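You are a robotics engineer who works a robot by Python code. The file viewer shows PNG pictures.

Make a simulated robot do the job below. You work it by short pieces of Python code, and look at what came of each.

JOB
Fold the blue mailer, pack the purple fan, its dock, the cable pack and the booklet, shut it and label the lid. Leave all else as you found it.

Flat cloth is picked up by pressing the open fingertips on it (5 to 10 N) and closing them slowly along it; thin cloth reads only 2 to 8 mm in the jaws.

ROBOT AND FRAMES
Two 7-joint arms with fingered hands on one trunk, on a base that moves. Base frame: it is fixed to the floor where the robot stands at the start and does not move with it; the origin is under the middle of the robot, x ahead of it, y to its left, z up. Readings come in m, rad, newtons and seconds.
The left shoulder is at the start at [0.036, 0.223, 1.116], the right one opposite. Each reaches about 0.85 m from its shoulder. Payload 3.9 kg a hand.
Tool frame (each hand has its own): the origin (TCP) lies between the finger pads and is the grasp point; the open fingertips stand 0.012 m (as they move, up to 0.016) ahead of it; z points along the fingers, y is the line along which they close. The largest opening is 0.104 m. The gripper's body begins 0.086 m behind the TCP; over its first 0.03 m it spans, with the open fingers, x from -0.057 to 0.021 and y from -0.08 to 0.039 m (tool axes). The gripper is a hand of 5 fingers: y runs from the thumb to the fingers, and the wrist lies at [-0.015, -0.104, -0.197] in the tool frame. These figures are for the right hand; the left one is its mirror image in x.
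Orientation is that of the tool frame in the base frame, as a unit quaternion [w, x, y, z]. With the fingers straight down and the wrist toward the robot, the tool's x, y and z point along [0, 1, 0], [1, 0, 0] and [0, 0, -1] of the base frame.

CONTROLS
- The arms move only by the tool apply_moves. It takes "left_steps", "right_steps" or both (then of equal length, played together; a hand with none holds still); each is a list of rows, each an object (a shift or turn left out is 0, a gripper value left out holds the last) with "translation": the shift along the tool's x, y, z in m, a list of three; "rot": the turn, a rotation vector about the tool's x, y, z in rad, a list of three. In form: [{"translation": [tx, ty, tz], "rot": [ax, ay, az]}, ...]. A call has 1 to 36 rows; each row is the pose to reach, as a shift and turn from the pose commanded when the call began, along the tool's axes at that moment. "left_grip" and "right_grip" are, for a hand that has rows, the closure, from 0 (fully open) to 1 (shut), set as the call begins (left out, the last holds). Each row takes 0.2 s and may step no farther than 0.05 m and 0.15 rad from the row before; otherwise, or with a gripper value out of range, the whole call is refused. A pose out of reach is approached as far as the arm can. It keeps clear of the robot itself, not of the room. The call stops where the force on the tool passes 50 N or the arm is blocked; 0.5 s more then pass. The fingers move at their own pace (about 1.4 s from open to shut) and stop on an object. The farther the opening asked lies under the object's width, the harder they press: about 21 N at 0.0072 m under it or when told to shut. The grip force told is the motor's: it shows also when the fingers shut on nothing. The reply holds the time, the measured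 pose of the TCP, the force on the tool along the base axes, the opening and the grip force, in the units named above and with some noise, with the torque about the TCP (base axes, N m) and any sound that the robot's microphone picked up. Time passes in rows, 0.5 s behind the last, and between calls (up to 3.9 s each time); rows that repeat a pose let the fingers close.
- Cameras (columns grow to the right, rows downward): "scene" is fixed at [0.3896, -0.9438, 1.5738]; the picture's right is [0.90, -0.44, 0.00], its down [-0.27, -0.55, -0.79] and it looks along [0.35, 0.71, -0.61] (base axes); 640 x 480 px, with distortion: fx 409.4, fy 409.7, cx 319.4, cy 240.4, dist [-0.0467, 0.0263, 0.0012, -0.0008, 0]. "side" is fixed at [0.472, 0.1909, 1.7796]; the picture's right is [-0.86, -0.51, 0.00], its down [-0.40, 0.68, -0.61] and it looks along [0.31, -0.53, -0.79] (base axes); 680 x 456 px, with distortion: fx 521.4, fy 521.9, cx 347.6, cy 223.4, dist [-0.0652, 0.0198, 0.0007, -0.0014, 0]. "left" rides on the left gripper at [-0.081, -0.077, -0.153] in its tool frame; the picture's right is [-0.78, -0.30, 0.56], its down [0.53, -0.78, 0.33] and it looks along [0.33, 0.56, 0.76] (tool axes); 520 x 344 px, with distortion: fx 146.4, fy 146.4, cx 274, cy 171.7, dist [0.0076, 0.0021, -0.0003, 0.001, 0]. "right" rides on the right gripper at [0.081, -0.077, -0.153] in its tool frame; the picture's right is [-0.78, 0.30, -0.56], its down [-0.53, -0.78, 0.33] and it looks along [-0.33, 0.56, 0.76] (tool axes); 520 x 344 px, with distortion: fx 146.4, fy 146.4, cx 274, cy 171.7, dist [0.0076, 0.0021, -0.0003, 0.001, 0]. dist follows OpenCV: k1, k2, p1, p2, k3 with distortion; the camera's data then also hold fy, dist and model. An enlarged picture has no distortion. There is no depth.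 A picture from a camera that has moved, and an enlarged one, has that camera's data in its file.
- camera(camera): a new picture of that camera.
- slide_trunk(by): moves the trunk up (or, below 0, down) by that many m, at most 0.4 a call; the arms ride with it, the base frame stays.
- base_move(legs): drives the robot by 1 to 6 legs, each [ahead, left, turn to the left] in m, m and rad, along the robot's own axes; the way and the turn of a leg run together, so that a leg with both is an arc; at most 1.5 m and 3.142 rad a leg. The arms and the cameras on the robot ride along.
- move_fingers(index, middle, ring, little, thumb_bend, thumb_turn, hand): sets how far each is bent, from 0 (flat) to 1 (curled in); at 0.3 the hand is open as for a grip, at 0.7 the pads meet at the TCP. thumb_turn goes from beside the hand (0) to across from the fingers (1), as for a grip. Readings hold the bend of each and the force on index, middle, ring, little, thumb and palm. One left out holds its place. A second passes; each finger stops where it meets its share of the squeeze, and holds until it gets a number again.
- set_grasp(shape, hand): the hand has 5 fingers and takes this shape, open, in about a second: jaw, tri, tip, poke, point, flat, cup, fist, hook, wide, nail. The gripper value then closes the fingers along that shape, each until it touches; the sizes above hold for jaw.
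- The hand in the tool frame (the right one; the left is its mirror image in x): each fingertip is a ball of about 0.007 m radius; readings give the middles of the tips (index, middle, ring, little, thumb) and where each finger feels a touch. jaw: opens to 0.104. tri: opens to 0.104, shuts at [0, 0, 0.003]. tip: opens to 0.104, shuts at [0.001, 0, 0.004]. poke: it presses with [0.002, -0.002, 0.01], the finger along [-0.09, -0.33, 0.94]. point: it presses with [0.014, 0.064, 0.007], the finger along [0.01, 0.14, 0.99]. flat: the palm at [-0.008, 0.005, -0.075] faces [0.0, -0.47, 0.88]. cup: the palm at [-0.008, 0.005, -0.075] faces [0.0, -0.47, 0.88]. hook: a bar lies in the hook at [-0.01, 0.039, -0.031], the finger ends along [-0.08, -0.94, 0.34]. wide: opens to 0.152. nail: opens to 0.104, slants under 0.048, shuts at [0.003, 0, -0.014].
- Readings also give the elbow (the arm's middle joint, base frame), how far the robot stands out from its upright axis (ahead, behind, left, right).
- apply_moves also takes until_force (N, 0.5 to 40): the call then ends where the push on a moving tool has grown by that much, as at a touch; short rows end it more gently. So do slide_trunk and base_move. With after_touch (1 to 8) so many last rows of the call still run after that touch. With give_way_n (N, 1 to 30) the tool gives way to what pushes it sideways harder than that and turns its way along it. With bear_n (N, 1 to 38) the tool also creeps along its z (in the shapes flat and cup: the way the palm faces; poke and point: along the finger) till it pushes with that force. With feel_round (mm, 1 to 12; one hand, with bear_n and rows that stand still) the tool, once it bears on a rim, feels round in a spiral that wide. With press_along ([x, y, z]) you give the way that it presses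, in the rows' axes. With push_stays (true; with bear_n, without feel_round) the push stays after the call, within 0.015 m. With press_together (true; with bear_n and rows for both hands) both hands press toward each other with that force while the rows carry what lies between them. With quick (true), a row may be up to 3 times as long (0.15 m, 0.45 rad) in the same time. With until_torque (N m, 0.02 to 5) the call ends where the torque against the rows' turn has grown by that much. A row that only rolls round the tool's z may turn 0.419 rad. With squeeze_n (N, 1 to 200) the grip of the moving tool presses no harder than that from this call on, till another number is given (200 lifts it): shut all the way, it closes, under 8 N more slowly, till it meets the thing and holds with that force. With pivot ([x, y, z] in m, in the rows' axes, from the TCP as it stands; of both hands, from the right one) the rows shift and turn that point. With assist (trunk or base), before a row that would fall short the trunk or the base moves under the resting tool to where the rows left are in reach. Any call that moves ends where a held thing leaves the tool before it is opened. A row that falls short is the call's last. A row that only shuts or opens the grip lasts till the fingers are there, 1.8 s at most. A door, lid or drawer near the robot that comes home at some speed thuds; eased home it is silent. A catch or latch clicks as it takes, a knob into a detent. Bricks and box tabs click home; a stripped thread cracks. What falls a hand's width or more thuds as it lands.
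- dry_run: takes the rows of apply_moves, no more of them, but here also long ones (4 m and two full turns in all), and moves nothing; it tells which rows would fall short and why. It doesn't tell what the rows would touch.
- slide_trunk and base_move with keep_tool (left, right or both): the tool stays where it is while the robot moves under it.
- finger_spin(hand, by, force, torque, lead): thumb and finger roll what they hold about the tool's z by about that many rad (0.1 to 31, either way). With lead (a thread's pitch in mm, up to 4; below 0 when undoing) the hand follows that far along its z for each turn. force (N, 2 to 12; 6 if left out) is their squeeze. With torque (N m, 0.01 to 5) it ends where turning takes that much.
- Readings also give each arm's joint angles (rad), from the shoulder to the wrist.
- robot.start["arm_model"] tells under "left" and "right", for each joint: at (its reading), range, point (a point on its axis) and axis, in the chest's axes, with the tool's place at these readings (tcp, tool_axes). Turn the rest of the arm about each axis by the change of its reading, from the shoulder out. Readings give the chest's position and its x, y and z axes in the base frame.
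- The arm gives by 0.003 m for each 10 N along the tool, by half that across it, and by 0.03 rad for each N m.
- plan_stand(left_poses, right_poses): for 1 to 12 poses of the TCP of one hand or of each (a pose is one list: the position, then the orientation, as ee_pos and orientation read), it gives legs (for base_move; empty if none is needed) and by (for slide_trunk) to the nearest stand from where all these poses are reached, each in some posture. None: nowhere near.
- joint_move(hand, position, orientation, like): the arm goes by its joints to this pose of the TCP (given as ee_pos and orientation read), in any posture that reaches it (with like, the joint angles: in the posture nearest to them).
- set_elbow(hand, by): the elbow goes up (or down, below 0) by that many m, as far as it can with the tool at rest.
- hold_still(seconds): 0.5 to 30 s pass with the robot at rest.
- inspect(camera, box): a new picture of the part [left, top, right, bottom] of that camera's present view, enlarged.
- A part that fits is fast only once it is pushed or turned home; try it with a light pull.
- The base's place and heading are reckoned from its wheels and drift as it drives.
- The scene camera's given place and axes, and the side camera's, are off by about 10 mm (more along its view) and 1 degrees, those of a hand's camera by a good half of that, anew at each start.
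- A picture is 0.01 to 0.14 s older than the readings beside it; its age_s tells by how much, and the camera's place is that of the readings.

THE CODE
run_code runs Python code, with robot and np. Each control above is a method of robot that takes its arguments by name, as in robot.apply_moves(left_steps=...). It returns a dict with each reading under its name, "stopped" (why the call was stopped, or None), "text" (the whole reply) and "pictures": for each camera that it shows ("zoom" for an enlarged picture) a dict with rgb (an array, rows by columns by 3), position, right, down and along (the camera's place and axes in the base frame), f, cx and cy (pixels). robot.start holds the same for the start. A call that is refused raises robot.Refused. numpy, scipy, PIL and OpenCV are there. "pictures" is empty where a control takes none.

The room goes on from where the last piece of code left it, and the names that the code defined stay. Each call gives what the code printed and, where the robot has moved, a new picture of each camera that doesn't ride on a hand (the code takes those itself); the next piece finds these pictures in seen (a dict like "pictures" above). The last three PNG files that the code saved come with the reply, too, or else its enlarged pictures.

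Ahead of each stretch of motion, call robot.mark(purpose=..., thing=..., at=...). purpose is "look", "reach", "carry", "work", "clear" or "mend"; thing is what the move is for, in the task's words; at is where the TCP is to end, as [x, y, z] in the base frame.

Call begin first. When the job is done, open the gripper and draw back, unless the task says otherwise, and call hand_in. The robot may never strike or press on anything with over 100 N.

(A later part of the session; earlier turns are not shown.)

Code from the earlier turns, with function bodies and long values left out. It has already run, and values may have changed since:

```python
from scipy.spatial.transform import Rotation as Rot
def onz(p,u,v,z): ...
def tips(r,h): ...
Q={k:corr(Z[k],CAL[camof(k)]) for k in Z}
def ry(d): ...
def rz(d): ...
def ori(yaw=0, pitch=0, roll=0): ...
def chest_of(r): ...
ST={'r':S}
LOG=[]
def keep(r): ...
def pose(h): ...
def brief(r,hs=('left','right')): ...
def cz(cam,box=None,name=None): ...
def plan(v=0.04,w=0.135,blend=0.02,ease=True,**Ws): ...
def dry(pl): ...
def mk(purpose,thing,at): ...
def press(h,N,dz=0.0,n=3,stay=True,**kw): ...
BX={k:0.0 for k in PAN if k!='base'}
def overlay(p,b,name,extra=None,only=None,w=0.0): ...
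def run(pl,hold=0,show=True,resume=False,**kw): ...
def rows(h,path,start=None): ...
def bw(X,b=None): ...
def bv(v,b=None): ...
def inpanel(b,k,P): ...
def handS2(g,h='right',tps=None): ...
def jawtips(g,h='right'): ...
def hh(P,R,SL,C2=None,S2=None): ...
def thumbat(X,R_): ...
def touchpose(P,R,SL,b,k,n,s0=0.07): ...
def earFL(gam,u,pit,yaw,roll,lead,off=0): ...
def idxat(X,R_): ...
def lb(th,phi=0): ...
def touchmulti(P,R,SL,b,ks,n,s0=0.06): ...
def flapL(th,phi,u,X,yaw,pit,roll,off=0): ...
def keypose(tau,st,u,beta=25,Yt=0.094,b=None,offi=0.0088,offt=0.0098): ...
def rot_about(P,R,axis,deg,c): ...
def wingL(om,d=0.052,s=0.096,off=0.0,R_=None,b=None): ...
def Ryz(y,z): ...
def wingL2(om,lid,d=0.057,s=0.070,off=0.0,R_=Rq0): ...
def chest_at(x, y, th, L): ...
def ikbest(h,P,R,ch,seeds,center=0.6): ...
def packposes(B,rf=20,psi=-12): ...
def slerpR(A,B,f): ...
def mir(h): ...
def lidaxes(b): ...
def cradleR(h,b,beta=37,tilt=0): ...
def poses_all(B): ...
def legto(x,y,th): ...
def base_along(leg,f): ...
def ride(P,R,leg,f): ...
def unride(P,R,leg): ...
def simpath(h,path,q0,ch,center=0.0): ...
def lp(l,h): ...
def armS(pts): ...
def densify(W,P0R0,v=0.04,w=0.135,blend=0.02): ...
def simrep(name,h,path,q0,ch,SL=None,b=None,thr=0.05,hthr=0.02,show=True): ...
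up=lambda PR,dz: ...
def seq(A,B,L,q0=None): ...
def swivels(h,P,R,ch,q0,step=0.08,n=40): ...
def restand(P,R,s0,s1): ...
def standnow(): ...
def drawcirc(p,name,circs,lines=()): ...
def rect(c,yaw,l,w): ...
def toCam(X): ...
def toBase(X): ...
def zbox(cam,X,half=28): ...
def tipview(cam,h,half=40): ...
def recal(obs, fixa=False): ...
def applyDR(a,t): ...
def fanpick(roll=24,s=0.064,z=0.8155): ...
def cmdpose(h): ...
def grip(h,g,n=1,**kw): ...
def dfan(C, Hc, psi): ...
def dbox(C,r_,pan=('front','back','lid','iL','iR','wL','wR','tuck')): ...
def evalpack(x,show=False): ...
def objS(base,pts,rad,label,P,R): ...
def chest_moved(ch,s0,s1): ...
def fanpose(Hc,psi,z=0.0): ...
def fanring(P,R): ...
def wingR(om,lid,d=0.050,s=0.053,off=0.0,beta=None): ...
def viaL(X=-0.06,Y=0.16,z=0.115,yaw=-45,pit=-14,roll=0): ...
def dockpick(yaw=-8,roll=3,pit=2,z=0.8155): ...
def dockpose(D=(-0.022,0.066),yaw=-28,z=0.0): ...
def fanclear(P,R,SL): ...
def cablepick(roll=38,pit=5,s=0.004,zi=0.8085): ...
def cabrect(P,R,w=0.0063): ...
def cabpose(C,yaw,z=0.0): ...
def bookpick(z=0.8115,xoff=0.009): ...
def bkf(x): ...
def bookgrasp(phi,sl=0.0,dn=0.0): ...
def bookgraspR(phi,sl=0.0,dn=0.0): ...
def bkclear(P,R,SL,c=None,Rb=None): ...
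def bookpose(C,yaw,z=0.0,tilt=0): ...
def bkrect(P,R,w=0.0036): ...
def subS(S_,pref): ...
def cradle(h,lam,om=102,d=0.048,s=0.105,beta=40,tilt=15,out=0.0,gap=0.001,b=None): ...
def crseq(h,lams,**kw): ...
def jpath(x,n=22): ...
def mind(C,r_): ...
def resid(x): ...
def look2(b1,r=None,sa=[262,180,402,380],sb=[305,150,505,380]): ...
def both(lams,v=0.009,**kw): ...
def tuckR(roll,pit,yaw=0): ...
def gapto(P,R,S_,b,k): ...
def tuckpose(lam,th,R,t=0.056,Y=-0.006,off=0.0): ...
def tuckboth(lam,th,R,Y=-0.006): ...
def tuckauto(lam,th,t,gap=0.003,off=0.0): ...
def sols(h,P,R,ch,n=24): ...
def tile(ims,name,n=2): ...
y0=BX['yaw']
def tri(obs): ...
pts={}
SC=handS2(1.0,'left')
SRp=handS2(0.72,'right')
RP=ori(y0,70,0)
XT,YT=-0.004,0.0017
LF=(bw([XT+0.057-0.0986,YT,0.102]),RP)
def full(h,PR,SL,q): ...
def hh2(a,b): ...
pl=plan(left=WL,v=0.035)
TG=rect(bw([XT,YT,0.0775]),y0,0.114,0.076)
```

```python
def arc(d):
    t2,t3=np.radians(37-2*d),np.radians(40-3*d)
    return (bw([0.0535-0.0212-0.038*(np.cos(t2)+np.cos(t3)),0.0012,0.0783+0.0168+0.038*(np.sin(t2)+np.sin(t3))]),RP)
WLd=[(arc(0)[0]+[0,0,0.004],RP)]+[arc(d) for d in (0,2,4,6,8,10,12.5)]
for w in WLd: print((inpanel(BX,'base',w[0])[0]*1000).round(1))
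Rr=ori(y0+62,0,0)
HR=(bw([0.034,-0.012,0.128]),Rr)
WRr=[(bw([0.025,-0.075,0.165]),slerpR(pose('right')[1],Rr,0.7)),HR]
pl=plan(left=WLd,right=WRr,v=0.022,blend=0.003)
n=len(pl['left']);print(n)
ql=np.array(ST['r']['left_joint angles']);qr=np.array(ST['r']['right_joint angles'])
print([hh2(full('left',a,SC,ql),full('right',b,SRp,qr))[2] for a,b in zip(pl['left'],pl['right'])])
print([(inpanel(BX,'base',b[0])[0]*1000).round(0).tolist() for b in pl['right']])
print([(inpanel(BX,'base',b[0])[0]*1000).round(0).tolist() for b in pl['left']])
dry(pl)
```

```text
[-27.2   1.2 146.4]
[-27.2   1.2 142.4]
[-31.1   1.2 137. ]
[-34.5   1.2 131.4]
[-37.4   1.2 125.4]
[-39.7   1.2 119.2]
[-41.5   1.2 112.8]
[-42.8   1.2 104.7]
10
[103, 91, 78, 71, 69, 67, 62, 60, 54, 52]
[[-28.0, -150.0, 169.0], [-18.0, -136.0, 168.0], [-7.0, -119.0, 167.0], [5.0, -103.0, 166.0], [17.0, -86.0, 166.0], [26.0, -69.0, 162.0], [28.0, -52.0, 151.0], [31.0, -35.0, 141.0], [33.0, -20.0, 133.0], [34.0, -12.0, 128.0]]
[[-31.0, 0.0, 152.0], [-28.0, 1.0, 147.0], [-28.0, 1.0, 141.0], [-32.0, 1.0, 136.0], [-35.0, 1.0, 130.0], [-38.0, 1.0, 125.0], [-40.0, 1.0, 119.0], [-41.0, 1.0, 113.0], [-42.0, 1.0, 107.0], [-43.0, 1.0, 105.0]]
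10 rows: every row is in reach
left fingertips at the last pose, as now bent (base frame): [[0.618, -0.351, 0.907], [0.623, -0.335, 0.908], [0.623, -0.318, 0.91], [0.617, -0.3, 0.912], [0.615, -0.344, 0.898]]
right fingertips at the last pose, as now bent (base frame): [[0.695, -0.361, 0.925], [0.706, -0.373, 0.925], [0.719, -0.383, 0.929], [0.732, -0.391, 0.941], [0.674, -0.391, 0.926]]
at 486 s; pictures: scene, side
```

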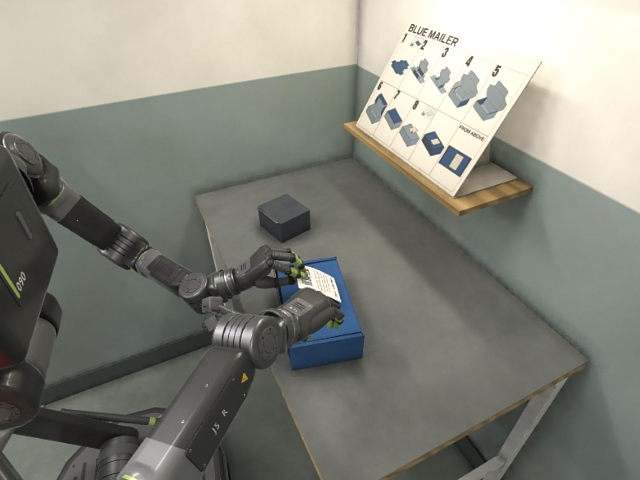

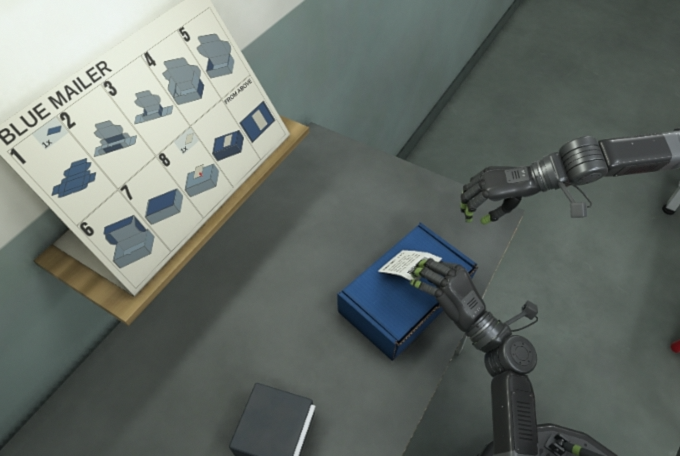

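```python
mk('carry','label',WLd[-1][0])
r=run(pl,resume=True,right_grip=0.75)
TG=rect(bw([-0.0035,0.0012,0.0778]),y0,0.114,0.076)
Q['b2']=cz('side',[355,225,465,320]);drawcirc(Q['b2'],'b2.png',[],[TG])
Q['l2']=cz('left',[220,110,400,250]);drawcirc(Q['l2'],'l2.png',[],[TG])
Q['r2']=cz('right',[170,90,370,260]);drawcirc(Q['r2'],'r2.png',[],[TG])
print('TCP',(inpanel(BX,'base',pose('left')[0])[0]*1000).round(1))
```

```text
t 489.2 stopped: None
  left pos [0.6143, -0.343, 0.9073] F [-0.1, 0.9, -0.1] T [-0.01, 0.01, 0.0] w 0.0001 g 9.6 ff [5.8, 3.3, 0.0, 0.0, 8.8, 0.0] q [0.35, 0.27, -1.0, 1.58, 1.58, 0.89, -1.28]
  right pos [0.6841, -0.3778, 0.9299] F [-0.2, -0.1, -0.1] T [0.02, 0.01, -0.02] w 0.0262 g 0.0 ff [0.0, 0.0, 0.0, 0.1, 0.0, 0.0] q [1.33, 0.29, -1.32, 1.1, 1.41, -0.97, -0.24]
   left_touch [[-0.0062, -0.0013, 0.0041], [0.0112, -0.0021, 0.0029], None, None, [0.0004, -0.0018, 0.0029]]
   left joints allow a turn about the tool's z of [1.745, -1.047]
   right joints allow a turn about the tool's z of [2.094, -0.698]
  err left [-1.5  1.4  0.8] mm [-0.3 -0.   0.1] deg
  err right [-2.3 -0.3  0.1] mm [ 0.3  0.1 -0.2] deg
TCP [-44.6   2.2 105.5]
at 489 s; pictures: scene, side, b2.png, l2.png, r2.png
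```

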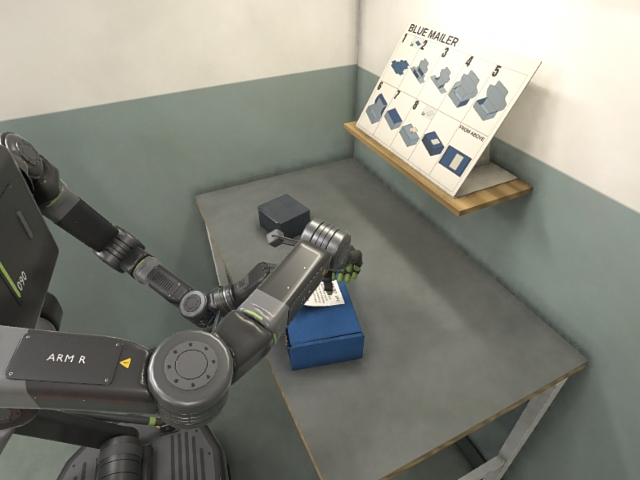

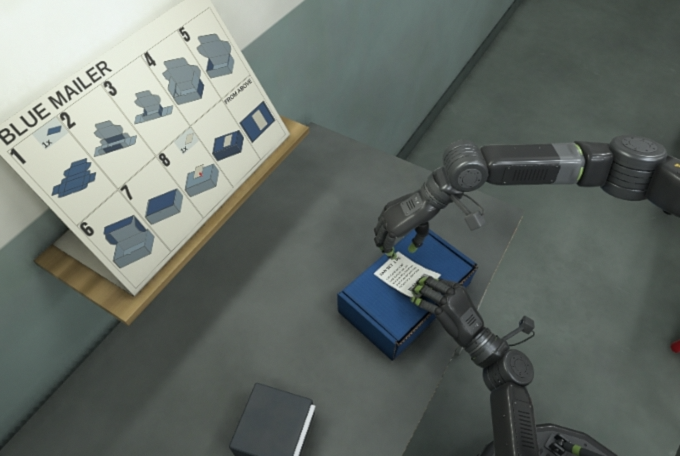

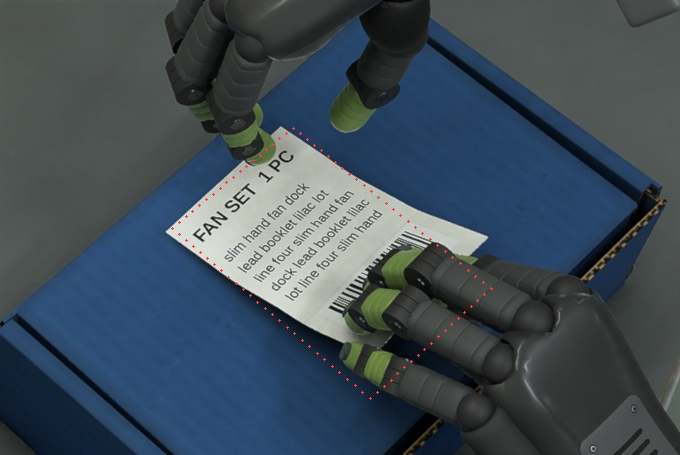

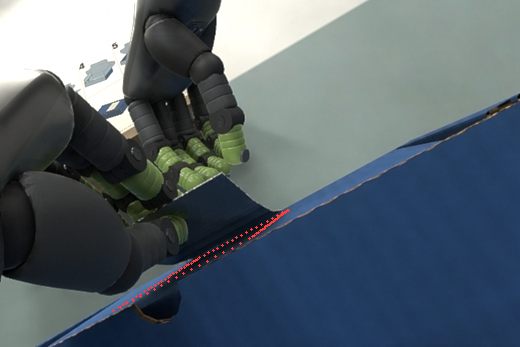

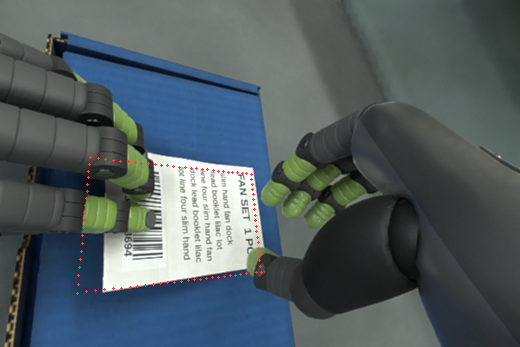

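```python
Q['b5']=cz('side',[325,215,485,365],'b5.png')
zt=0.8018+0.0787
for nm,k,u,v in (('farL','b2',165,231),('farR','b2',281,126),('lidBL','b2',17,321)):
    print(nm,(inpanel(BX,'base',onz(Q[k],u,v,zt))[0]*1000).round(1))
for nm,o in (('farL',[('b2',165,231),('r2',252,166)]),('nearR',[('b2',488,237),('r2',104,292),('l2',221,173)]),('farR',[('b2',281,126),('l2',283,211)])):
    X,e=tri(o);print(nm,(inpanel(BX,'base',X)[0]*1000).round(1),e)
print((inpanel(BX,'base',tips(ST['r'],'right'))*1000).round(1))
```

```text
farL [54.3 43.  78.7]
farR [ 57.5 -33.2  78.7]
lidBL [ 65.6 119.4  78.7]
farL [52.5 44.8 82.2] [0.3, 0.3]
nearR [-52.1 -38.  107.8] [0.3, 0.3, 0.1]
farR [ 57.4 -32.8  79. ] [0.2, 0.2]
[[ 35.6   8.  123.8]
 [ 51.   -0.3 123.6]
 [ 65.7  -7.1 127.7]
 [ 79.1 -13.2 139.4]
 [ 22.6 -31.7 125.6]]
at 489 s; pictures: b5.png
```

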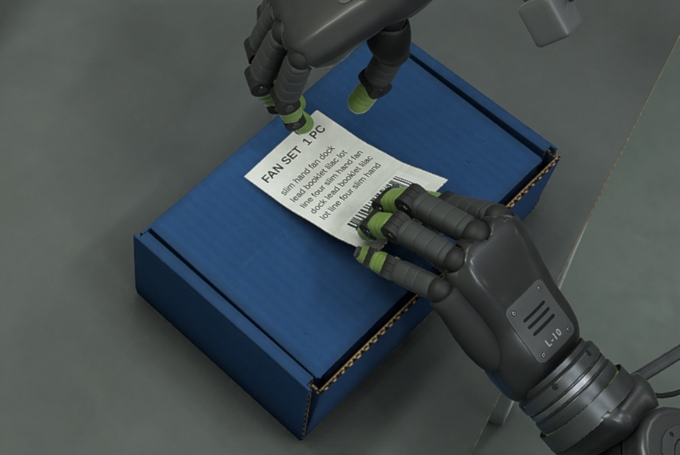

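```python
Pl,Rl=cmdpose('left');Pr,Rr_=cmdpose('right')
Lt=(Pl+bv([-0.0015,0,0]),rz(-1.6)@Rl)
Rt=(Pr+bv([-0.005,0.009,-0.033]),Rr_)
mk('work','label (press its far end on the lid)',Rt[0]+[0,0,-0.003])
Lp=[(Pl+(Lt[0]-Pl)*f,slerpR(Rl,Lt[1],f)) for f in (0.5,1,1,1,1)]
Rp=[(Pr+bv([-0.005*f,0.009*f,-0.033*g]),Rr_) for f,g in ((0.3,0.15),(0.7,0.42),(0.95,0.7),(1,0.9),(1,1))]
r=run({'left':Lp,'right':Rp},show=False)
r=press('right',6,dz=0.002,n=6)
print((inpanel(BX,'base',tips(ST['r'],'right'))*1000).round(1))
Q['b2']=cz('side',[355,225,465,320]);drawcirc(Q['b2'],'b2.png',[],[TG])
Q['r2']=cz('right',[140,90,340,280]);drawcirc(Q['r2'],'r2.png',[],[TG])
```

```text
t 492.9 stopped: None
  right pos [0.686, -0.3672, 0.8925] F [-0.7, -0.3, 8.6] T [0.0, -0.01, 0.01] w 0.0266 g 0.2 ff [2.8, 3.1, 0.1, 0.0, 2.0, 0.0] q [1.28, 0.25, -1.35, 1.03, 1.4, -0.9, -0.27]
   left_mean force [0.8, -0.17, -0.51]
   left_touch [[-0.0074, -0.0024, 0.0042], [0.0114, -0.0011, 0.0035], None, None, [0.0004, -0.0031, 0.0024]]
   right_mean force [-0.54, -0.12, 5.04]
   right_still pressing with 6
   right_touch [[0.0087, 0.0203, 0.0116], [-0.0124, 0.0159, 0.0115], None, None, [0.0041, -0.0253, 0.0126]]
   right joints allow a turn about the tool's z of [2.094, -0.524]
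[[ 35.7  17.3  86.7]
 [ 48.7   8.6  88.2]
 [ 64.8   3.7  90.5]
 [ 78.1  -2.4 102.3]
 [ 21.6 -21.   88.2]]
at 493 s; pictures: scene, side, b2.png, r2.png
```

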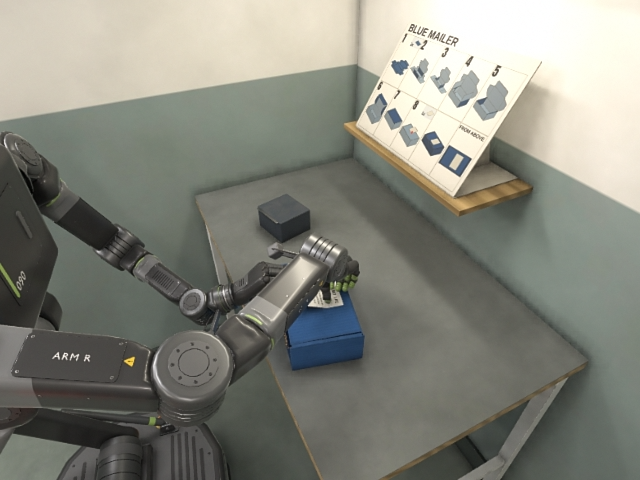

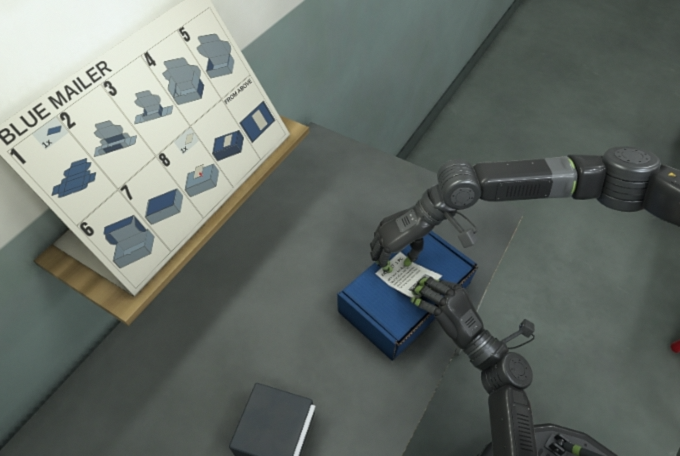

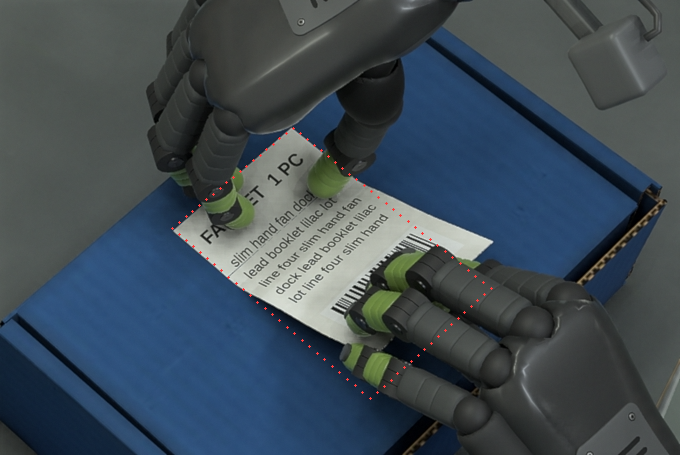

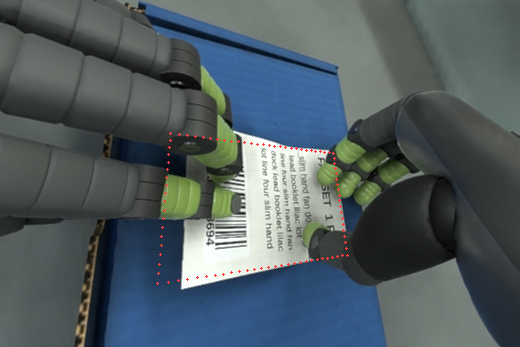

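```python
P,R=pose('left');ch=chest_of(ST['r'])
LR=(np.array([0.585,-0.15,0.975]),ori(0,62,0))
WL=[(P+bv([-0.02,0,0.005]),R),(P+bv([-0.048,0,0.012]),R),(P+bv([-0.06,0.05,0.045]),slerpR(R,LR[1],0.25)),LR]
simrep('away','left',densify(WL,(P,R),blend=0.01),ST['r']['left_joint angles'],ch,handS2(0.88,'left'),BX,thr=0.08,hthr=0.02)
mk('clear','label',LR[0])
Lp=[(P+[0,0,0.002],R),(P+[0,0,0.004],R),(P+bv([-0.002,0,0.004]),R),(P+bv([-0.010,0,0.0045]),R),(P+bv([-0.022,0,0.005]),R),(P+bv([-0.036,0,0.008]),R),(P+bv([-0.046,0,0.012]),R)]
r=run({'left':Lp},left_grip=0.88)
Q['b2']=cz('side',[355,225,465,320]);drawcirc(Q['b2'],'b2.png',[],[TG])
Q['l2']=cz('left',[220,110,400,250],'l2.png')
```

```text
away 6 err 0.000 margin 0.34 j4 wd 0.33-0.44 q [ 0.1  0.6 -0.7  2.2  2.   1.  -1.7] el [0.2  0.12 0.93] {'front': ('thumb', 14), 'lid': ('thumb', 17), 'tuck': ('thumb', 17)}
t 495.0 stopped: None
  left pos [0.5701, -0.3295, 0.9181] F [1.0, 0.1, 0.1] T [0.0, 0.03, 0.0] w 0.0152 g 0.1 ff [0.0, 0.0, 0.1, 0.0, 0.6, 0.0] q [0.26, 0.35, -1.02, 1.77, 1.6, 0.91, -1.35]
  right pos [0.6852, -0.3657, 0.8925] F [0.3, 0.0, 6.4] T [0.1, -0.13, -0.03] w 0.0266 g 0.1 ff [4.1, 2.5, 0.1, 0.1, 0.0, 0.0] q [1.28, 0.26, -1.35, 1.04, 1.4, -0.9, -0.26]
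   left_touch [None, None, None, None, [0.0, -0.0097, 0.0023]]
   right_still pressing with 6
   right_touch [[0.0085, 0.0218, 0.0122], [-0.0142, 0.0181, 0.0123], None, None, None]
   left joints allow a turn about the tool's z of [1.571, -1.222]
  err left [-0.1  1.1  0. ] mm [ 0.1  0.2 -0.1] deg
at 495 s; pictures: scene, side, b2.png, l2.png
```

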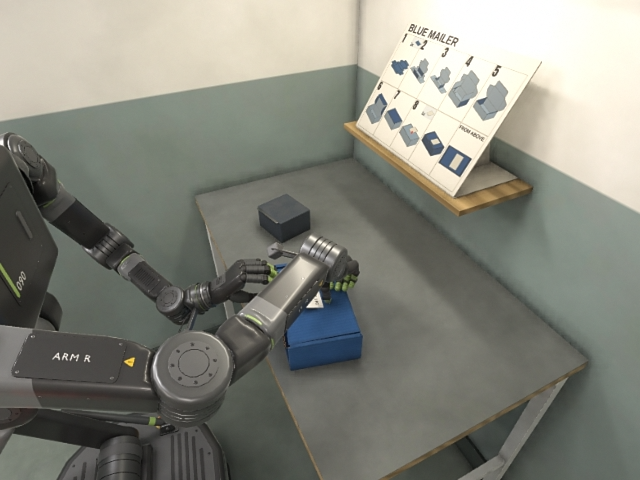

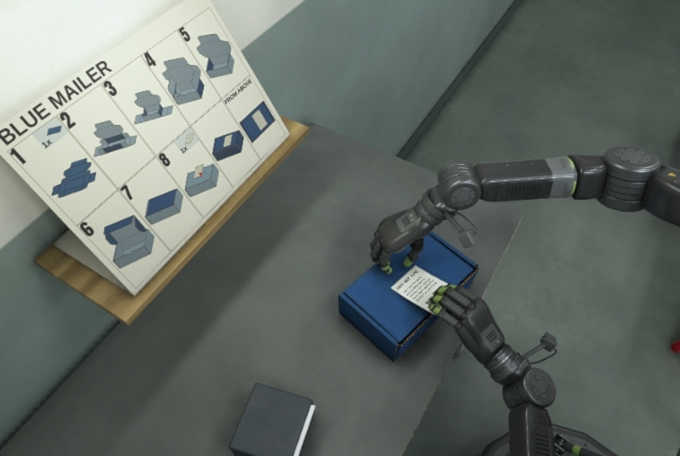

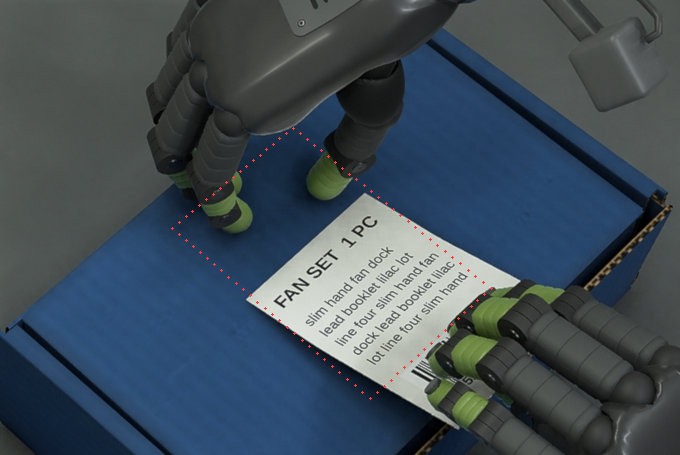

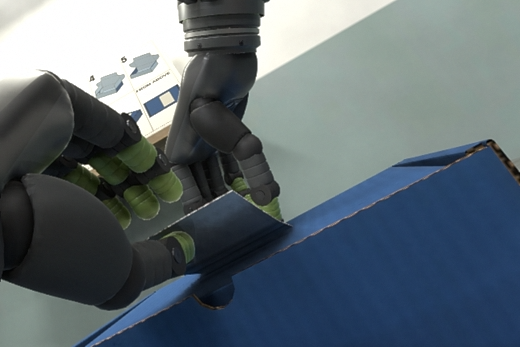

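```python
Q['b5']=cz('side',[325,215,485,365],'b5.png')
Q['r2']=cz('right',[110,100,310,290],'r2.png')
Q['l3']=cz('left',[250,160,340,230],'l3.png')
r=ST['r'];print(r['left_fingertips'],r.get('left_finger bends'),[k for k in r if k.startswith('left')])
print((inpanel(BX,'base',tips(r,'left'))*1000).round(1))
```

```text
[[-0.0062, 0.0143, 0.0039], [0.0113, 0.0129, 0.0042], [0.0268, 0.0139, -0.0005], [0.0424, 0.0161, -0.0126], [0.0005, -0.0167, 0.0035]] None ['left_ee_pos', 'left_orientation', 'left_force', 'left_ft_torque', 'left_gripper_width', 'left_grasp_force', 'left_shape', 'left_bend', 'left_finger forces', 'left_fingertips', 'left_touch', 'left_joint angles', 'left_elbow', "left joints allow a turn about the tool's z of"]
[[-82.4  -2.9 128.4]
 [-82.2  14.6 126.9]
 [-85.9  30.2 129.4]
 [-96.2  46.1 135.6]
 [-93.3   4.   99.4]]
at 495 s; pictures: b5.png, r2.png, l3.png
```

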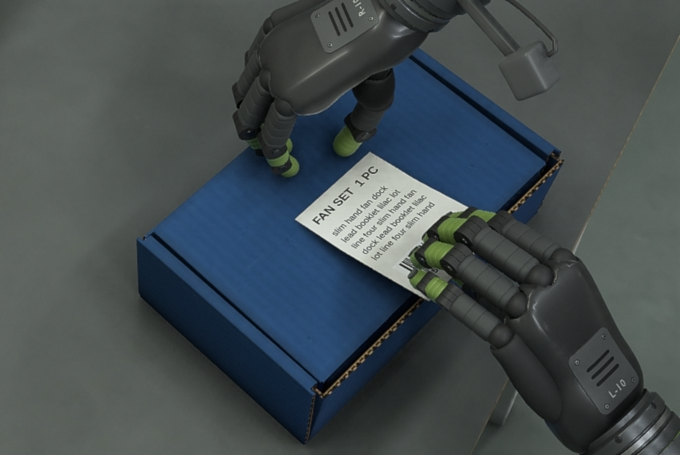

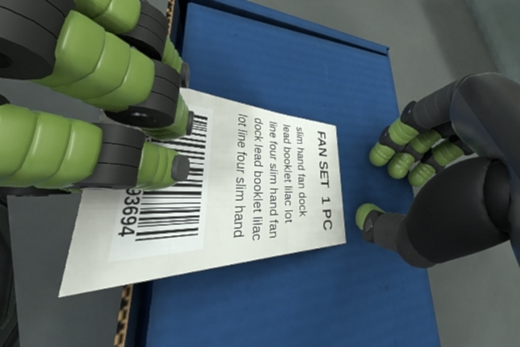

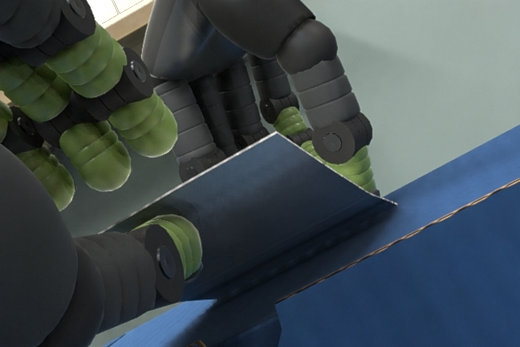

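```python
for nm,o in (('farL',[('b5',294,220),('r2',336,125)]),('farR',[('b5',371,152),('r2',345,243),('l3',397,205)]),('nearR',[('r2',58,297),('l3',276,132)])):
    X,e=tri(o);print(nm,(inpanel(BX,'base',X)[0]*1000).round(1),e)
# box shift from the same corners in the earlier and the present side picture
for nm,a_,b_,z in (('BL',(134,236),(137,240),0.882),('FR',(559,156),(564,160),0.879),('FLbottom',(303,439),(307,444),0.80),('FLtop',(316,389),(320,395),0.879)):
    A_=inpanel(BX,'base',onz(Q['b5'],*a_,z))[0];B_=inpanel(BX,'base',onz(Q['b5'],*b_,z))[0];print(nm,((B_-A_)*1000).round(1))
print('TCP',(inpanel(BX,'base',pose('left')[0])[0]*1000).round(1))
# how long did earlier openings from a hold take?
for a_,b_ in zip(LOG[:-1],LOG[1:]):
    for h in('left','right'):
        if a_[h+'_grasp_force']>4 and b_[h+'_grasp_force']<2.5: print(h,a_['t'],round(b_['t']-a_['t'],1),a_[h+'_grasp_force'],a_[h+'_gripper_width'],b_[h+'_gripper_width'])
```

```text
farL [ 7.7 42.6 77.3] [0.4, 0.4]
farR [  8.2 -34.8  77.6] [0.1, 0.6, 0.6]
nearR [-101.7  -37.   109.9] [0.2, 0.2]
BL [-3.6  0.6  0. ]
FR [-4.4  0.1  0. ]
FLbottom [-4.2  0.6  0. ]
FLtop [-4.4  1.1  0. ]
TCP [-90.8   3.5 116.3]
left 13.3 2.1 4.9 0.0578 0.0535
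left 53.0 1.3 10.8 0.1018 0.1084
right 206.0 4.7 4.7 0.0653 0.0551
right 217.9 2.8 20.9 0.0043 0.0567
left 230.0 4.4 21.6 0.0 0.0524
left 264.7 2.9 20.6 0.015 0.0573
left 346.1 1.1 19.9 0.024 0.047
left 363.2 1.9 4.2 0.0292 0.0477
left 383.4 2.2 10.4 0.0281 0.0564
left 409.9 3.3 7.6 0.0802 0.0547
left 433.8 1.9 10.1 0.0457 0.0808
right 446.0 2.2 4.3 0.0578 0.058
left 492.9 2.1 10.2 0.0001 0.0152
at 495 s; pictures: none, as the robot has not moved
```

```python
c=bw([-0.0042,0.0006,0]);BX.update(x=float(c[0]),y=float(c[1]))
seen_sh={}
for l in LOG:
    for h in('left','right'): seen_sh.setdefault((h,l[h+'_shape']),l)
for k,l in seen_sh.items(): print(k,l['t'],l[k[0]+'_fingertips'],l[k[0]+'_bend'])
print(ST['r']['left_bend'],ST['r']['right_bend'])
Q['b6']=cz('side',[325,215,485,365]);overlay(Q['b6'],dict(BX,x=BX['x']+bv([-0.003,0,0])[0],y=BX['y']+bv([-0.003,0,0])[1]),'b6.png',only=['lid'])
```

```text
('left', 'jaw') 3.3 [[-0.0061, 0.0591, 0.0025], [0.0116, 0.0588, 0.004], [0.0283, 0.0604, -0.0004], [0.043, 0.0566, -0.0187], [-0.0005, -0.0589, 0.0024]] [0.3, 0.3, 0.3, 0.3, 0.3, 0.97]
('right', 'jaw') 3.3 [[0.0058, 0.058, 0.0026], [-0.0112, 0.0593, 0.0043], [-0.0278, 0.0591, 0.0003], [-0.0425, 0.0568, -0.019], [-0.0007, -0.0589, 0.0019]] [0.3, 0.3, 0.3, 0.3, 0.3, 0.97]
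('right', 'flat') 32.8 [[0.0116, 0.0929, -0.0204], [-0.0104, 0.1013, -0.0138], [-0.0321, 0.0936, -0.0208], [-0.0529, 0.0707, -0.0317], [0.0461, 0.0527, -0.0461]] [0.02, 0.04, 0.03, 0.06, 0.34, 0.2]
('left', 'fingers') 34.1 [[-0.0059, 0.062, 0.0011], [0.0111, 0.0674, 0.003], [0.0279, 0.0663, -0.0025], [0.043, 0.0567, -0.0196], [0.0, -0.0174, 0.003]] [0.27, 0.25, 0.26, 0.31, 0.64, 1.0]
('left', 'flat') 56.6 [[-0.0114, 0.0943, -0.0224], [0.0109, 0.102, -0.0165], [0.0324, 0.0945, -0.0208], [0.0552, 0.0738, -0.0327], [-0.0439, 0.0547, -0.0463]] [0.02, 0.03, 0.03, 0.02, 0.34, 0.13]
('right', 'fingers') 178.8 [[0.0074, 0.0598, 0.0018], [-0.0107, 0.0594, 0.0036], [-0.0272, 0.06, -0.0002], [-0.043, 0.0571, -0.0191], [-0.0007, -0.0748, -0.0043]] [0.31, 0.3, 0.3, 0.31, 0.08, 0.97]
[0.65, 0.66, 0.65, 0.66, 0.63, 1.0] [0.59, 0.6, 0.6, 0.6, 0.59, 1.0]
at 495 s; pictures: b6.png
```

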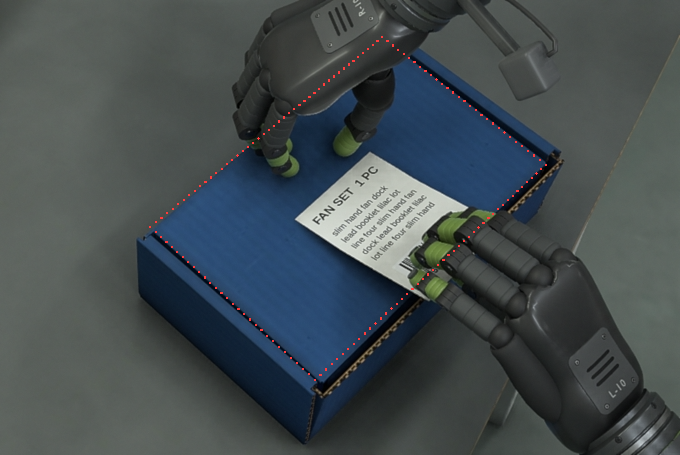

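```python
Pl,Rl=cmdpose('left');Pr,Rr_=pose('right')
mk('mend','label (clung to the thumb; lay it again)',bw([-0.043,0.001,0.101]))
Lp=[(Pl,Rl)]*5
Rw=ori(y0+66,4,0)
Rp=[(Pr+bv([-0.02*f*f,-0.045*f*f,0.05*g]),slerpR(Rr_,Rw,f)) for f,g in ((0.05,0.1),(0.3,0.38),(0.6,0.7),(0.88,0.92),(1,1))]
r=run({'left':Lp,'right':Rp},left_grip=1.0)
r=keep(robot.set_grasp(shape='wide',hand='right'));brief(r)
print(r['right_fingertips'],r['right_bend'])
print((inpanel(BX,'base',tips(r,'right'))*1000).round(1))
print((inpanel(BX,'base',tips(r,'left'))*1000).round(1))
Q['b5']=cz('side',[345,215,485,335],'b5.png')
Q['r2']=cz('right',[110,60,330,270],'r2.png')
Q['l3']=cz('left',[250,150,350,230],'l3.png')
```

```text
t 496.7 stopped: None
  left pos [0.5707, -0.3295, 0.9181] F [-0.2, -0.1, -0.5] T [0.0, -0.01, -0.01] w 0.0029 g 9.7 ff [3.6, 1.9, 0.0, 0.0, 4.7, 0.0] q [0.26, 0.35, -1.02, 1.77, 1.6, 0.91, -1.35]
  right pos [0.6544, -0.4025, 0.9439] F [-0.7, -0.2, -0.5] T [-0.01, 0.0, 0.04] w 0.0267 g 0.1 ff [0.0, 0.0, 0.1, 0.0, 0.0, 0.0] q [1.29, 0.45, -1.28, 1.31, 1.45, -0.96, -0.29]
   left_touch [[-0.0058, -0.0014, 0.0023], [0.0104, -0.0023, 0.0025], None, None, [0.0002, -0.0022, 0.0019]]
   left joints allow a turn about the tool's z of [1.571, -1.222]
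   right joints allow a turn about the tool's z of [2.793, -1.047]
  err left [-0.   1.3 -0.2] mm [0. 0. 0.] deg
  err right [0.4 1.3 1.4] mm [-0.2  0.2  0.1] deg
t 497.6 stopped: None
  left pos [0.5705, -0.3297, 0.9181] F [-0.4, 1.0, -0.5] T [0.01, 0.0, -0.03] w 0.0029 g 10.0 ff [3.6, 2.2, 0.0, 0.0, 4.9, 0.0] q [0.26, 0.35, -1.02, 1.77, 1.6, 0.91, -1.35]
  right pos [0.6545, -0.4026, 0.9439] F [-0.2, 0.0, 0.2] T [-0.01, 0.03, 0.03] w 0.1476 g 0.1 ff [0.1, 0.1, 0.1, 0.1, 0.0, 0.0] q [1.29, 0.45, -1.28, 1.3, 1.45, -0.96, -0.29]
   left_touch [[-0.007, -0.0009, 0.0027], [0.0106, -0.0029, 0.0027], None, None, [0.0, -0.0017, 0.0014]]
[[0.0068, 0.0813, -0.0134], [-0.0108, 0.08, -0.0093], [-0.0269, 0.0778, -0.0125], [-0.0477, 0.0727, -0.0308], [-0.0011, -0.0826, -0.0128]] [0.15, 0.19, 0.18, 0.09, 0.0, 1.0]
[[  40.4   30.9  160.8]
 [  56.1   22.8  156.6]
 [  69.9   14.1  159.7]
 [  86.3   -0.1  177.6]
 [ -18.6 -121.8  149.4]]
[[-82.9  -3.4 119.6]
 [-82.6  13.9 117. ]
 [-85.   29.9 116.1]
 [-95.4  45.  121.5]
 [-89.1   1.5 108. ]]
at 498 s; pictures: scene, side, b5.png, r2.png, l3.png
```

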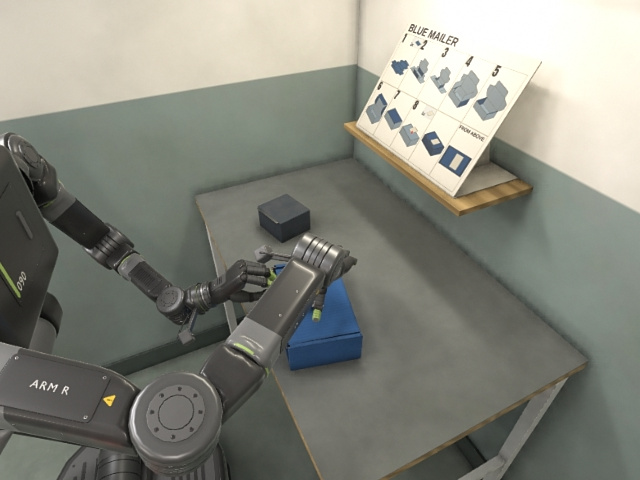

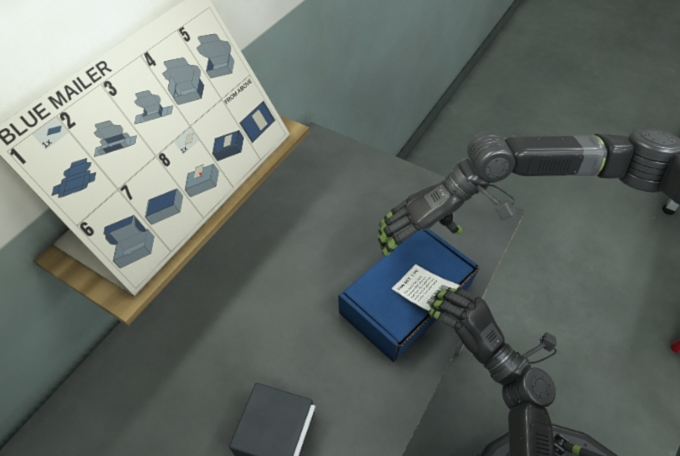

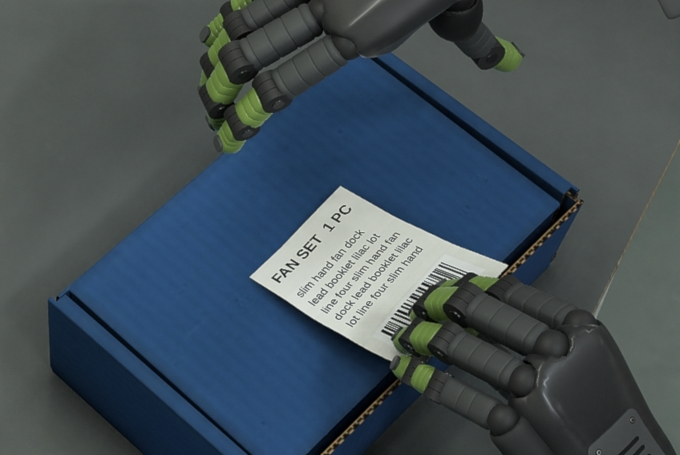

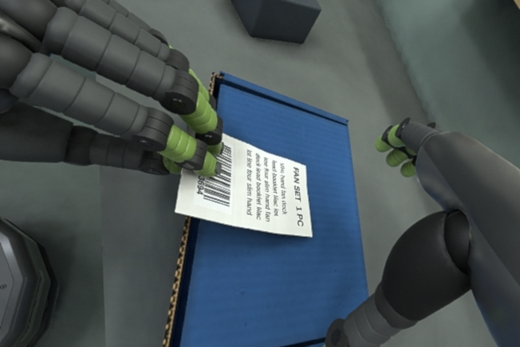

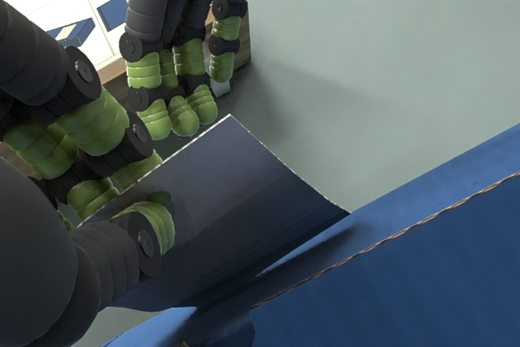

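```python
for nm,o in (('farL',[('b5',249,277),('r2',306,165)]),('farR',[('b5',341,186),('r2',312,237),('l3',349,212)]),('nearR',[('b5',508,265),('r2',174,212),('l3',230,115)])):
    X,e=tri(o);print(nm,(inpanel(BX,'base',X)[0]*1000).round(1),e)
print('TCP',(inpanel(BX,'base',pose('left')[0])[0]*1000).round(1),np.degrees(Rot.from_matrix(rz(-y0)@pose('left')[1]@RP.T@rz(y0)).as_rotvec()).round(1))
for nm,u,v,z in (('lidBR',371,57,0.8805),('lidBL',70,295,0.8805),('lidFR',562,207,0.877)):
    print(nm,(inpanel(BX,'base',onz(Q['b5'],u,v,z))[0]*1000).round(1))
```

```text
farL [ 9.  42.2 79.8] [0.6, 0.6]
farR [ 12.9 -34.6  82.8] [0.5, 0.6, 0.2]
nearR [-93.4 -37.2 123.3] [0.0, 0.5, 0.6]
TCP [-86.2   2.8 116.3] [-0.3  0.2 -1.6]
lidBR [  61.7 -115.9   78.7]
lidBL [ 66.4 118.4  78.7]
lidFR [ -77.4 -116.2   75.2]
at 498 s; pictures: none, as the robot has not moved
```

```python
P,R=pose('left');ch=chest_of(ST['r'])
hx=bv([-0.045,1,-0.038]);hx/=np.linalg.norm(hx);ht=bv([-0.012,1,0]);ht/=np.linalg.norm(ht)
Ra=Rot.from_rotvec(np.cross(hx,ht)).as_matrix()@R
def arc2(s,t2=None):
    t1=34+14*s;d=19.7*s;a2,a3=np.radians(t1+8-2*d if t2 is None else t2),np.radians(t1+11-3*d)
    j1=np.array([0.0535-0.038*(np.cos(a2)+np.cos(a3)),0.0025,0.0783-0.0008*s+0.038*(np.sin(a2)+np.sin(a3))])
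    return (bw(j1-ry(14*s)@np.array([0.0222,0,-0.016])),Rot.from_rotvec(ht*np.radians(14*s)).as_matrix()@Ra)
WL=[(bw([-0.072,0.0025,0.146]),slerpR(R,Ra,0.6)),(bw([-0.035,0.0025,0.156]),Ra)]+[arc2(s) for s in (0,0.2,0.4,0.6,0.8,1)]+[arc2(1,4)]
for w in WL: print((inpanel(BX,'base',w[0])[0]*1000).round(1))
ql=simrep('lay','left',densify(WL,(P,R),v=0.01,blend=0.003),ST['r']['left_joint angles'],ch,SC,BX,thr=0.08,hthr=0.02)
TW=np.array(ST['r']['right_fingertips']);SW=handS2(0,'right',TW)
Rw=ori(y0+68,4,-8)
def rpress(x,y,z=0.0865,R=None):
    R=Rw if R is None else R
    return (bw([x,y,z])-R@TW[1],R)
PRs=rpress(0.023,-0.002);print((inpanel(BX,'base',PRs[0]+TW@Rw.T)*1000).round(1))
qr=simrep('press','right',densify([up(PRs,0.03),PRs],pose('right')),ST['r']['right_joint angles'],ch,SW,BX,thr=0.08,hthr=0.02)
print(hh2(full('left',WL[-1],SC,ql),full('right',PRs,SW,qr)),hh2(full('left',WL[2],SC,ql),full('right',pose('right'),SW,qr)))
```

```text
[-72.    2.5 146. ]
[-35.    2.5 156. ]
[-23.8   2.5 146.6]
[-29.    2.5 140.4]
[-33.2   2.5 133.3]
[-36.2   2.5 125.7]
[-38.    2.5 117.6]
[-38.6   2.5 109.2]
[-40.1   2.5 101. ]
  lay 14 err 0.000 margin 0.71 j4 wd 0.42-0.45 q [ 0.4  0.3 -0.9  1.8  2.1  0.8 -1.7] el [0.27 0.01 0.91] {'lid': ('thumb', 7), 'tuck': ('thumb', 10), 'front': ('thumb', 11)}
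[[   6.7    5.7   88.2]
 [  23.    -2.    86.5]
 [  36.5  -10.1   91.7]
 [  50.9  -22.7  112.4]
 [ -45.7 -149.4   77.4]]
  press 3 err 0.000 margin 0.92 j2 wd 0.49-0.50 q [ 1.2  0.6 -1.4  1.5  1.2 -0.8 -0.2] el [ 0.3  -0.7   1.09] {'eFR': ('thumb', 12), 'lid': ('f1', 1), 'wR': ('thumb', 17), 'oR': ('thumb', 8), 'sR': ('thumb', 8), 'iR': ('thumb', 12)}
('f0', 'f0', 10) ('f0', 'palm', 39)
at 498 s; pictures: none, as the robot has not moved
```

```python
pl=plan(left=WL,v=0.013,blend=0.003);print(len(pl['left']))
r=run(pl,resume=True)
TG=rect(bw([-0.0035,0.0012,0.0778]),y0,0.114,0.076)
Q['b2']=cz('side',[355,225,465,320]);drawcirc(Q['b2'],'b2.png',[],[TG])
Q['r2']=cz('right',[110,60,330,270]);drawcirc(Q['r2'],'r2.png',[],[TG])
Q['l3']=cz('left',[240,140,370,250],'l3.png')
print('TCP',(inpanel(BX,'base',pose('left')[0])[0]*1000).round(1))
```

```text
12
t 500.4 stopped: None
  left pos [0.6145, -0.3425, 0.9018] F [-0.6, 0.3, 0.5] T [0.02, 0.0, -0.02] w 0.0004 g 9.6 ff [4.5, 2.6, 0.3, 0.1, 7.3, 0.0] q [0.36, 0.33, -0.94, 1.76, 2.1, 0.79, -1.71]
  right pos [0.6542, -0.4027, 0.944] F [0.1, -0.6, 0.0] T [0.02, 0.01, 0.0] w 0.1514 g 0.0 ff [0.0, 0.0, 0.0, 0.0, 0.1, 0.1] q [1.29, 0.45, -1.28, 1.31, 1.45, -0.96, -0.29]
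   left_touch [[-0.0064, -0.0012, 0.0017], [0.01, -0.0038, 0.0024], None, None, [0.0004, -0.003, 0.003]]
   left joints allow a turn about the tool's z of [2.094, -1.047]
  err left [-0.4 -0.3 -1. ] mm [0.  0.1 0.2] deg
TCP [-40.4   2.1 100. ]
at 500 s; pictures: scene, side, b2.png, r2.png, l3.png
```

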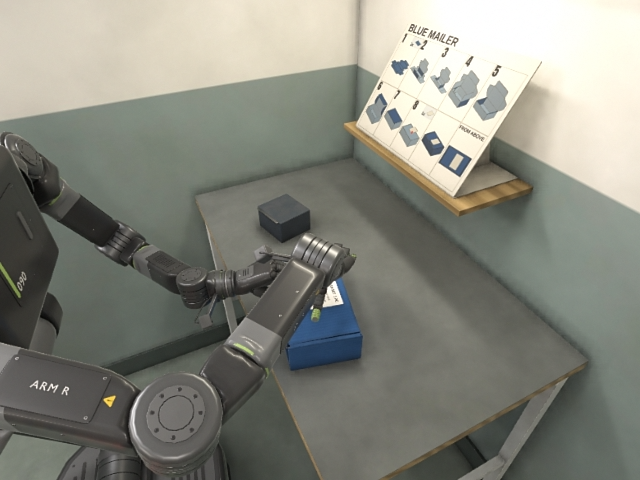

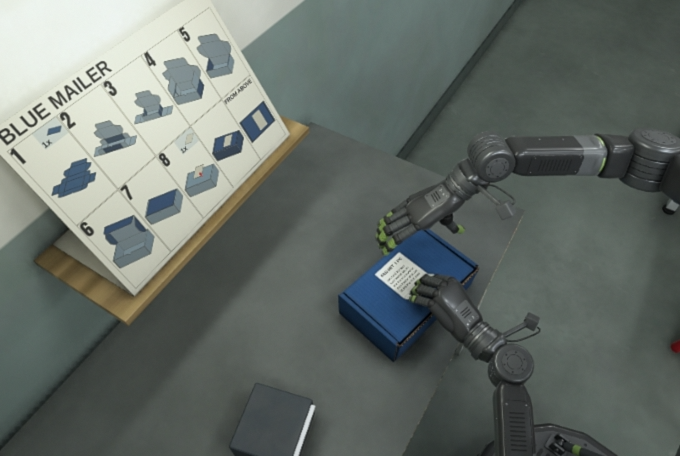

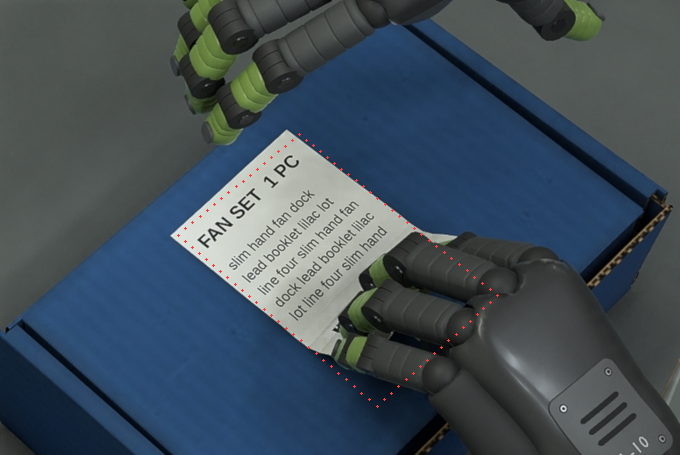

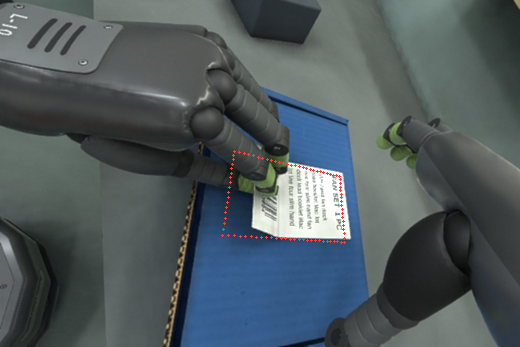

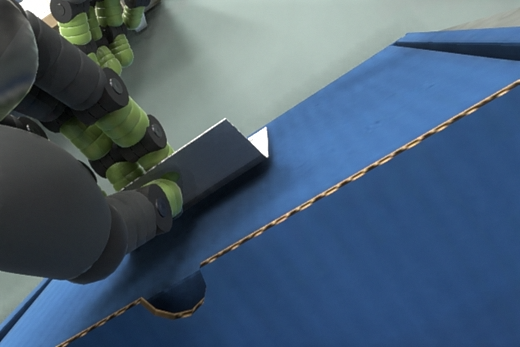

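```python
for nm,u,v in (('farL',170,236),('farR',287,130)): print(nm,(inpanel(BX,'base',onz(Q['b2'],u,v,0.8018+0.0787))[0]*1000).round(1))
Pl,Rl=cmdpose('left')
Lt=(Pl+bv([-0.0025,-0.001,0]),rz(-0.5)@Rl)
PRs=rpress(0.025,-0.005,z=0.0885)
pl=plan(right=[up(PRs,0.028),PRs],v=0.018,blend=0.012);n=len(pl['right']);print(n)
pl['left']=[(Pl+(Lt[0]-Pl)*f,slerpR(Rl,Lt[1],f)) for f in np.minimum(1,np.arange(1,n+1)/2)]
ql=np.array(ST['r']['left_joint angles']);qr=np.array(ST['r']['right_joint angles'])
print([hh2(full('left',a,SC,ql),full('right',b,SW,qr))[2] for a,b in zip(pl['left'],pl['right'])])
mk('work','label (press it on the lid)',PRs[0]+[0,0,-0.004])
r=run(pl)
Pc,Rc=cmdpose('right')
st=rows('right',[(Pc+[0,0,-0.003],Rc)]+[(Pc+[0,0,-0.006],Rc)]*6)
r=keep(robot.apply_moves(right_steps=st,bear_n=16,press_along=(Rc.T@np.array([0,0,-1.])).tolist(),push_stays=True,squeeze_n=200));brief(r)
print((inpanel(BX,'base',tips(r,'right'))*1000).round(1),r['right_fingertips'])
Q['b2']=cz('side',[355,225,465,320]);drawcirc(Q['b2'],'b2.png',[],[TG])
Q['l3']=cz('left',[240,120,390,250],'l3.png')
```

```text
farL [55.2 42.6 78.7]
farR [ 58.4 -34.1  78.7]
7
[63, 53, 41, 30, 21, 16, 15]
t 502.3 stopped: None
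  left pos [0.6129, -0.3417, 0.9028] F [0.8, 0.7, -0.8] T [0.0, -0.03, 0.01] w 0.0003 g 9.6 ff [4.4, 2.5, 0.1, 0.0, 7.1, 0.1] q [0.36, 0.34, -0.95, 1.77, 2.1, 0.78, -1.71]
  right pos [0.6212, -0.4255, 0.8716] F [0.6, -0.1, -0.1] T [0.05, 0.0, 0.01] w 0.1514 g 0.1 ff [0.1, 0.0, 0.1, 0.0, 0.0, 0.0] q [1.17, 0.58, -1.36, 1.5, 1.23, -0.79, -0.24]
   left_touch [[-0.0058, -0.0025, 0.0028], [0.0115, -0.0034, 0.0028], None, None, [0.0003, -0.0026, 0.0025]]
   left joints allow a turn about the tool's z of [2.094, -1.047]
   right joints allow a turn about the tool's z of [3.491, -1.745]
  err right [ 0.4 -1.1 -2.5] mm [-0.2 -0.1 -0. ] deg
  err left [ 0.9  0.7 -0.4] mm [ 0.  -0.   0.1] deg
t 504.1 stopped: None
  left pos [0.6132, -0.3429, 0.9028] F [1.9, 0.1, -0.7] T [0.0, -0.02, 0.01] w 0.0 g 10.6 ff [3.5, 2.9, 0.1, 0.0, 6.3, 0.1] q [0.36, 0.33, -0.95, 1.77, 2.1, 0.78, -1.71]
  right pos [0.6231, -0.424, 0.8625] F [-2.2, -3.7, 15.5] T [0.92, -0.66, 0.12] w 0.1515 g 0.0 ff [5.7, 7.9, 0.1, 0.1, 3.0, 0.0] q [1.13, 0.58, -1.35, 1.48, 1.23, -0.72, -0.27]
   left_mean force [2.92, 0.43, -1.15]
   left_touch [[-0.007, -0.0019, 0.0032], [0.0109, -0.0028, 0.0032], None, None, [-0.0001, -0.0032, 0.002]]
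   right_mean force [-3.07, -3.59, 13.67]
   right_still pressing with 16
   right_touch [[0.0066, 0.0826, -0.0098], [-0.0068, 0.089, -0.0075], None, None, [0.0021, -0.0585, -0.0248]]
   right joints allow a turn about the tool's z of [1.92, -1.571]
[[  11.5    3.8   84.3]
 [  27.1   -1.    85.6]
 [  40.9   -8.7   90.5]
 [  51.5  -23.3  109.9]
 [ -43.3 -152.9   65.9]] [[0.0056, 0.0828, -0.0152], [-0.0107, 0.0842, -0.0139], [-0.0269, 0.0826, -0.0166], [-0.045, 0.0751, -0.0345], [-0.0002, -0.0841, -0.0151]]
at 504 s; pictures: scene, side, b2.png, l3.png
```

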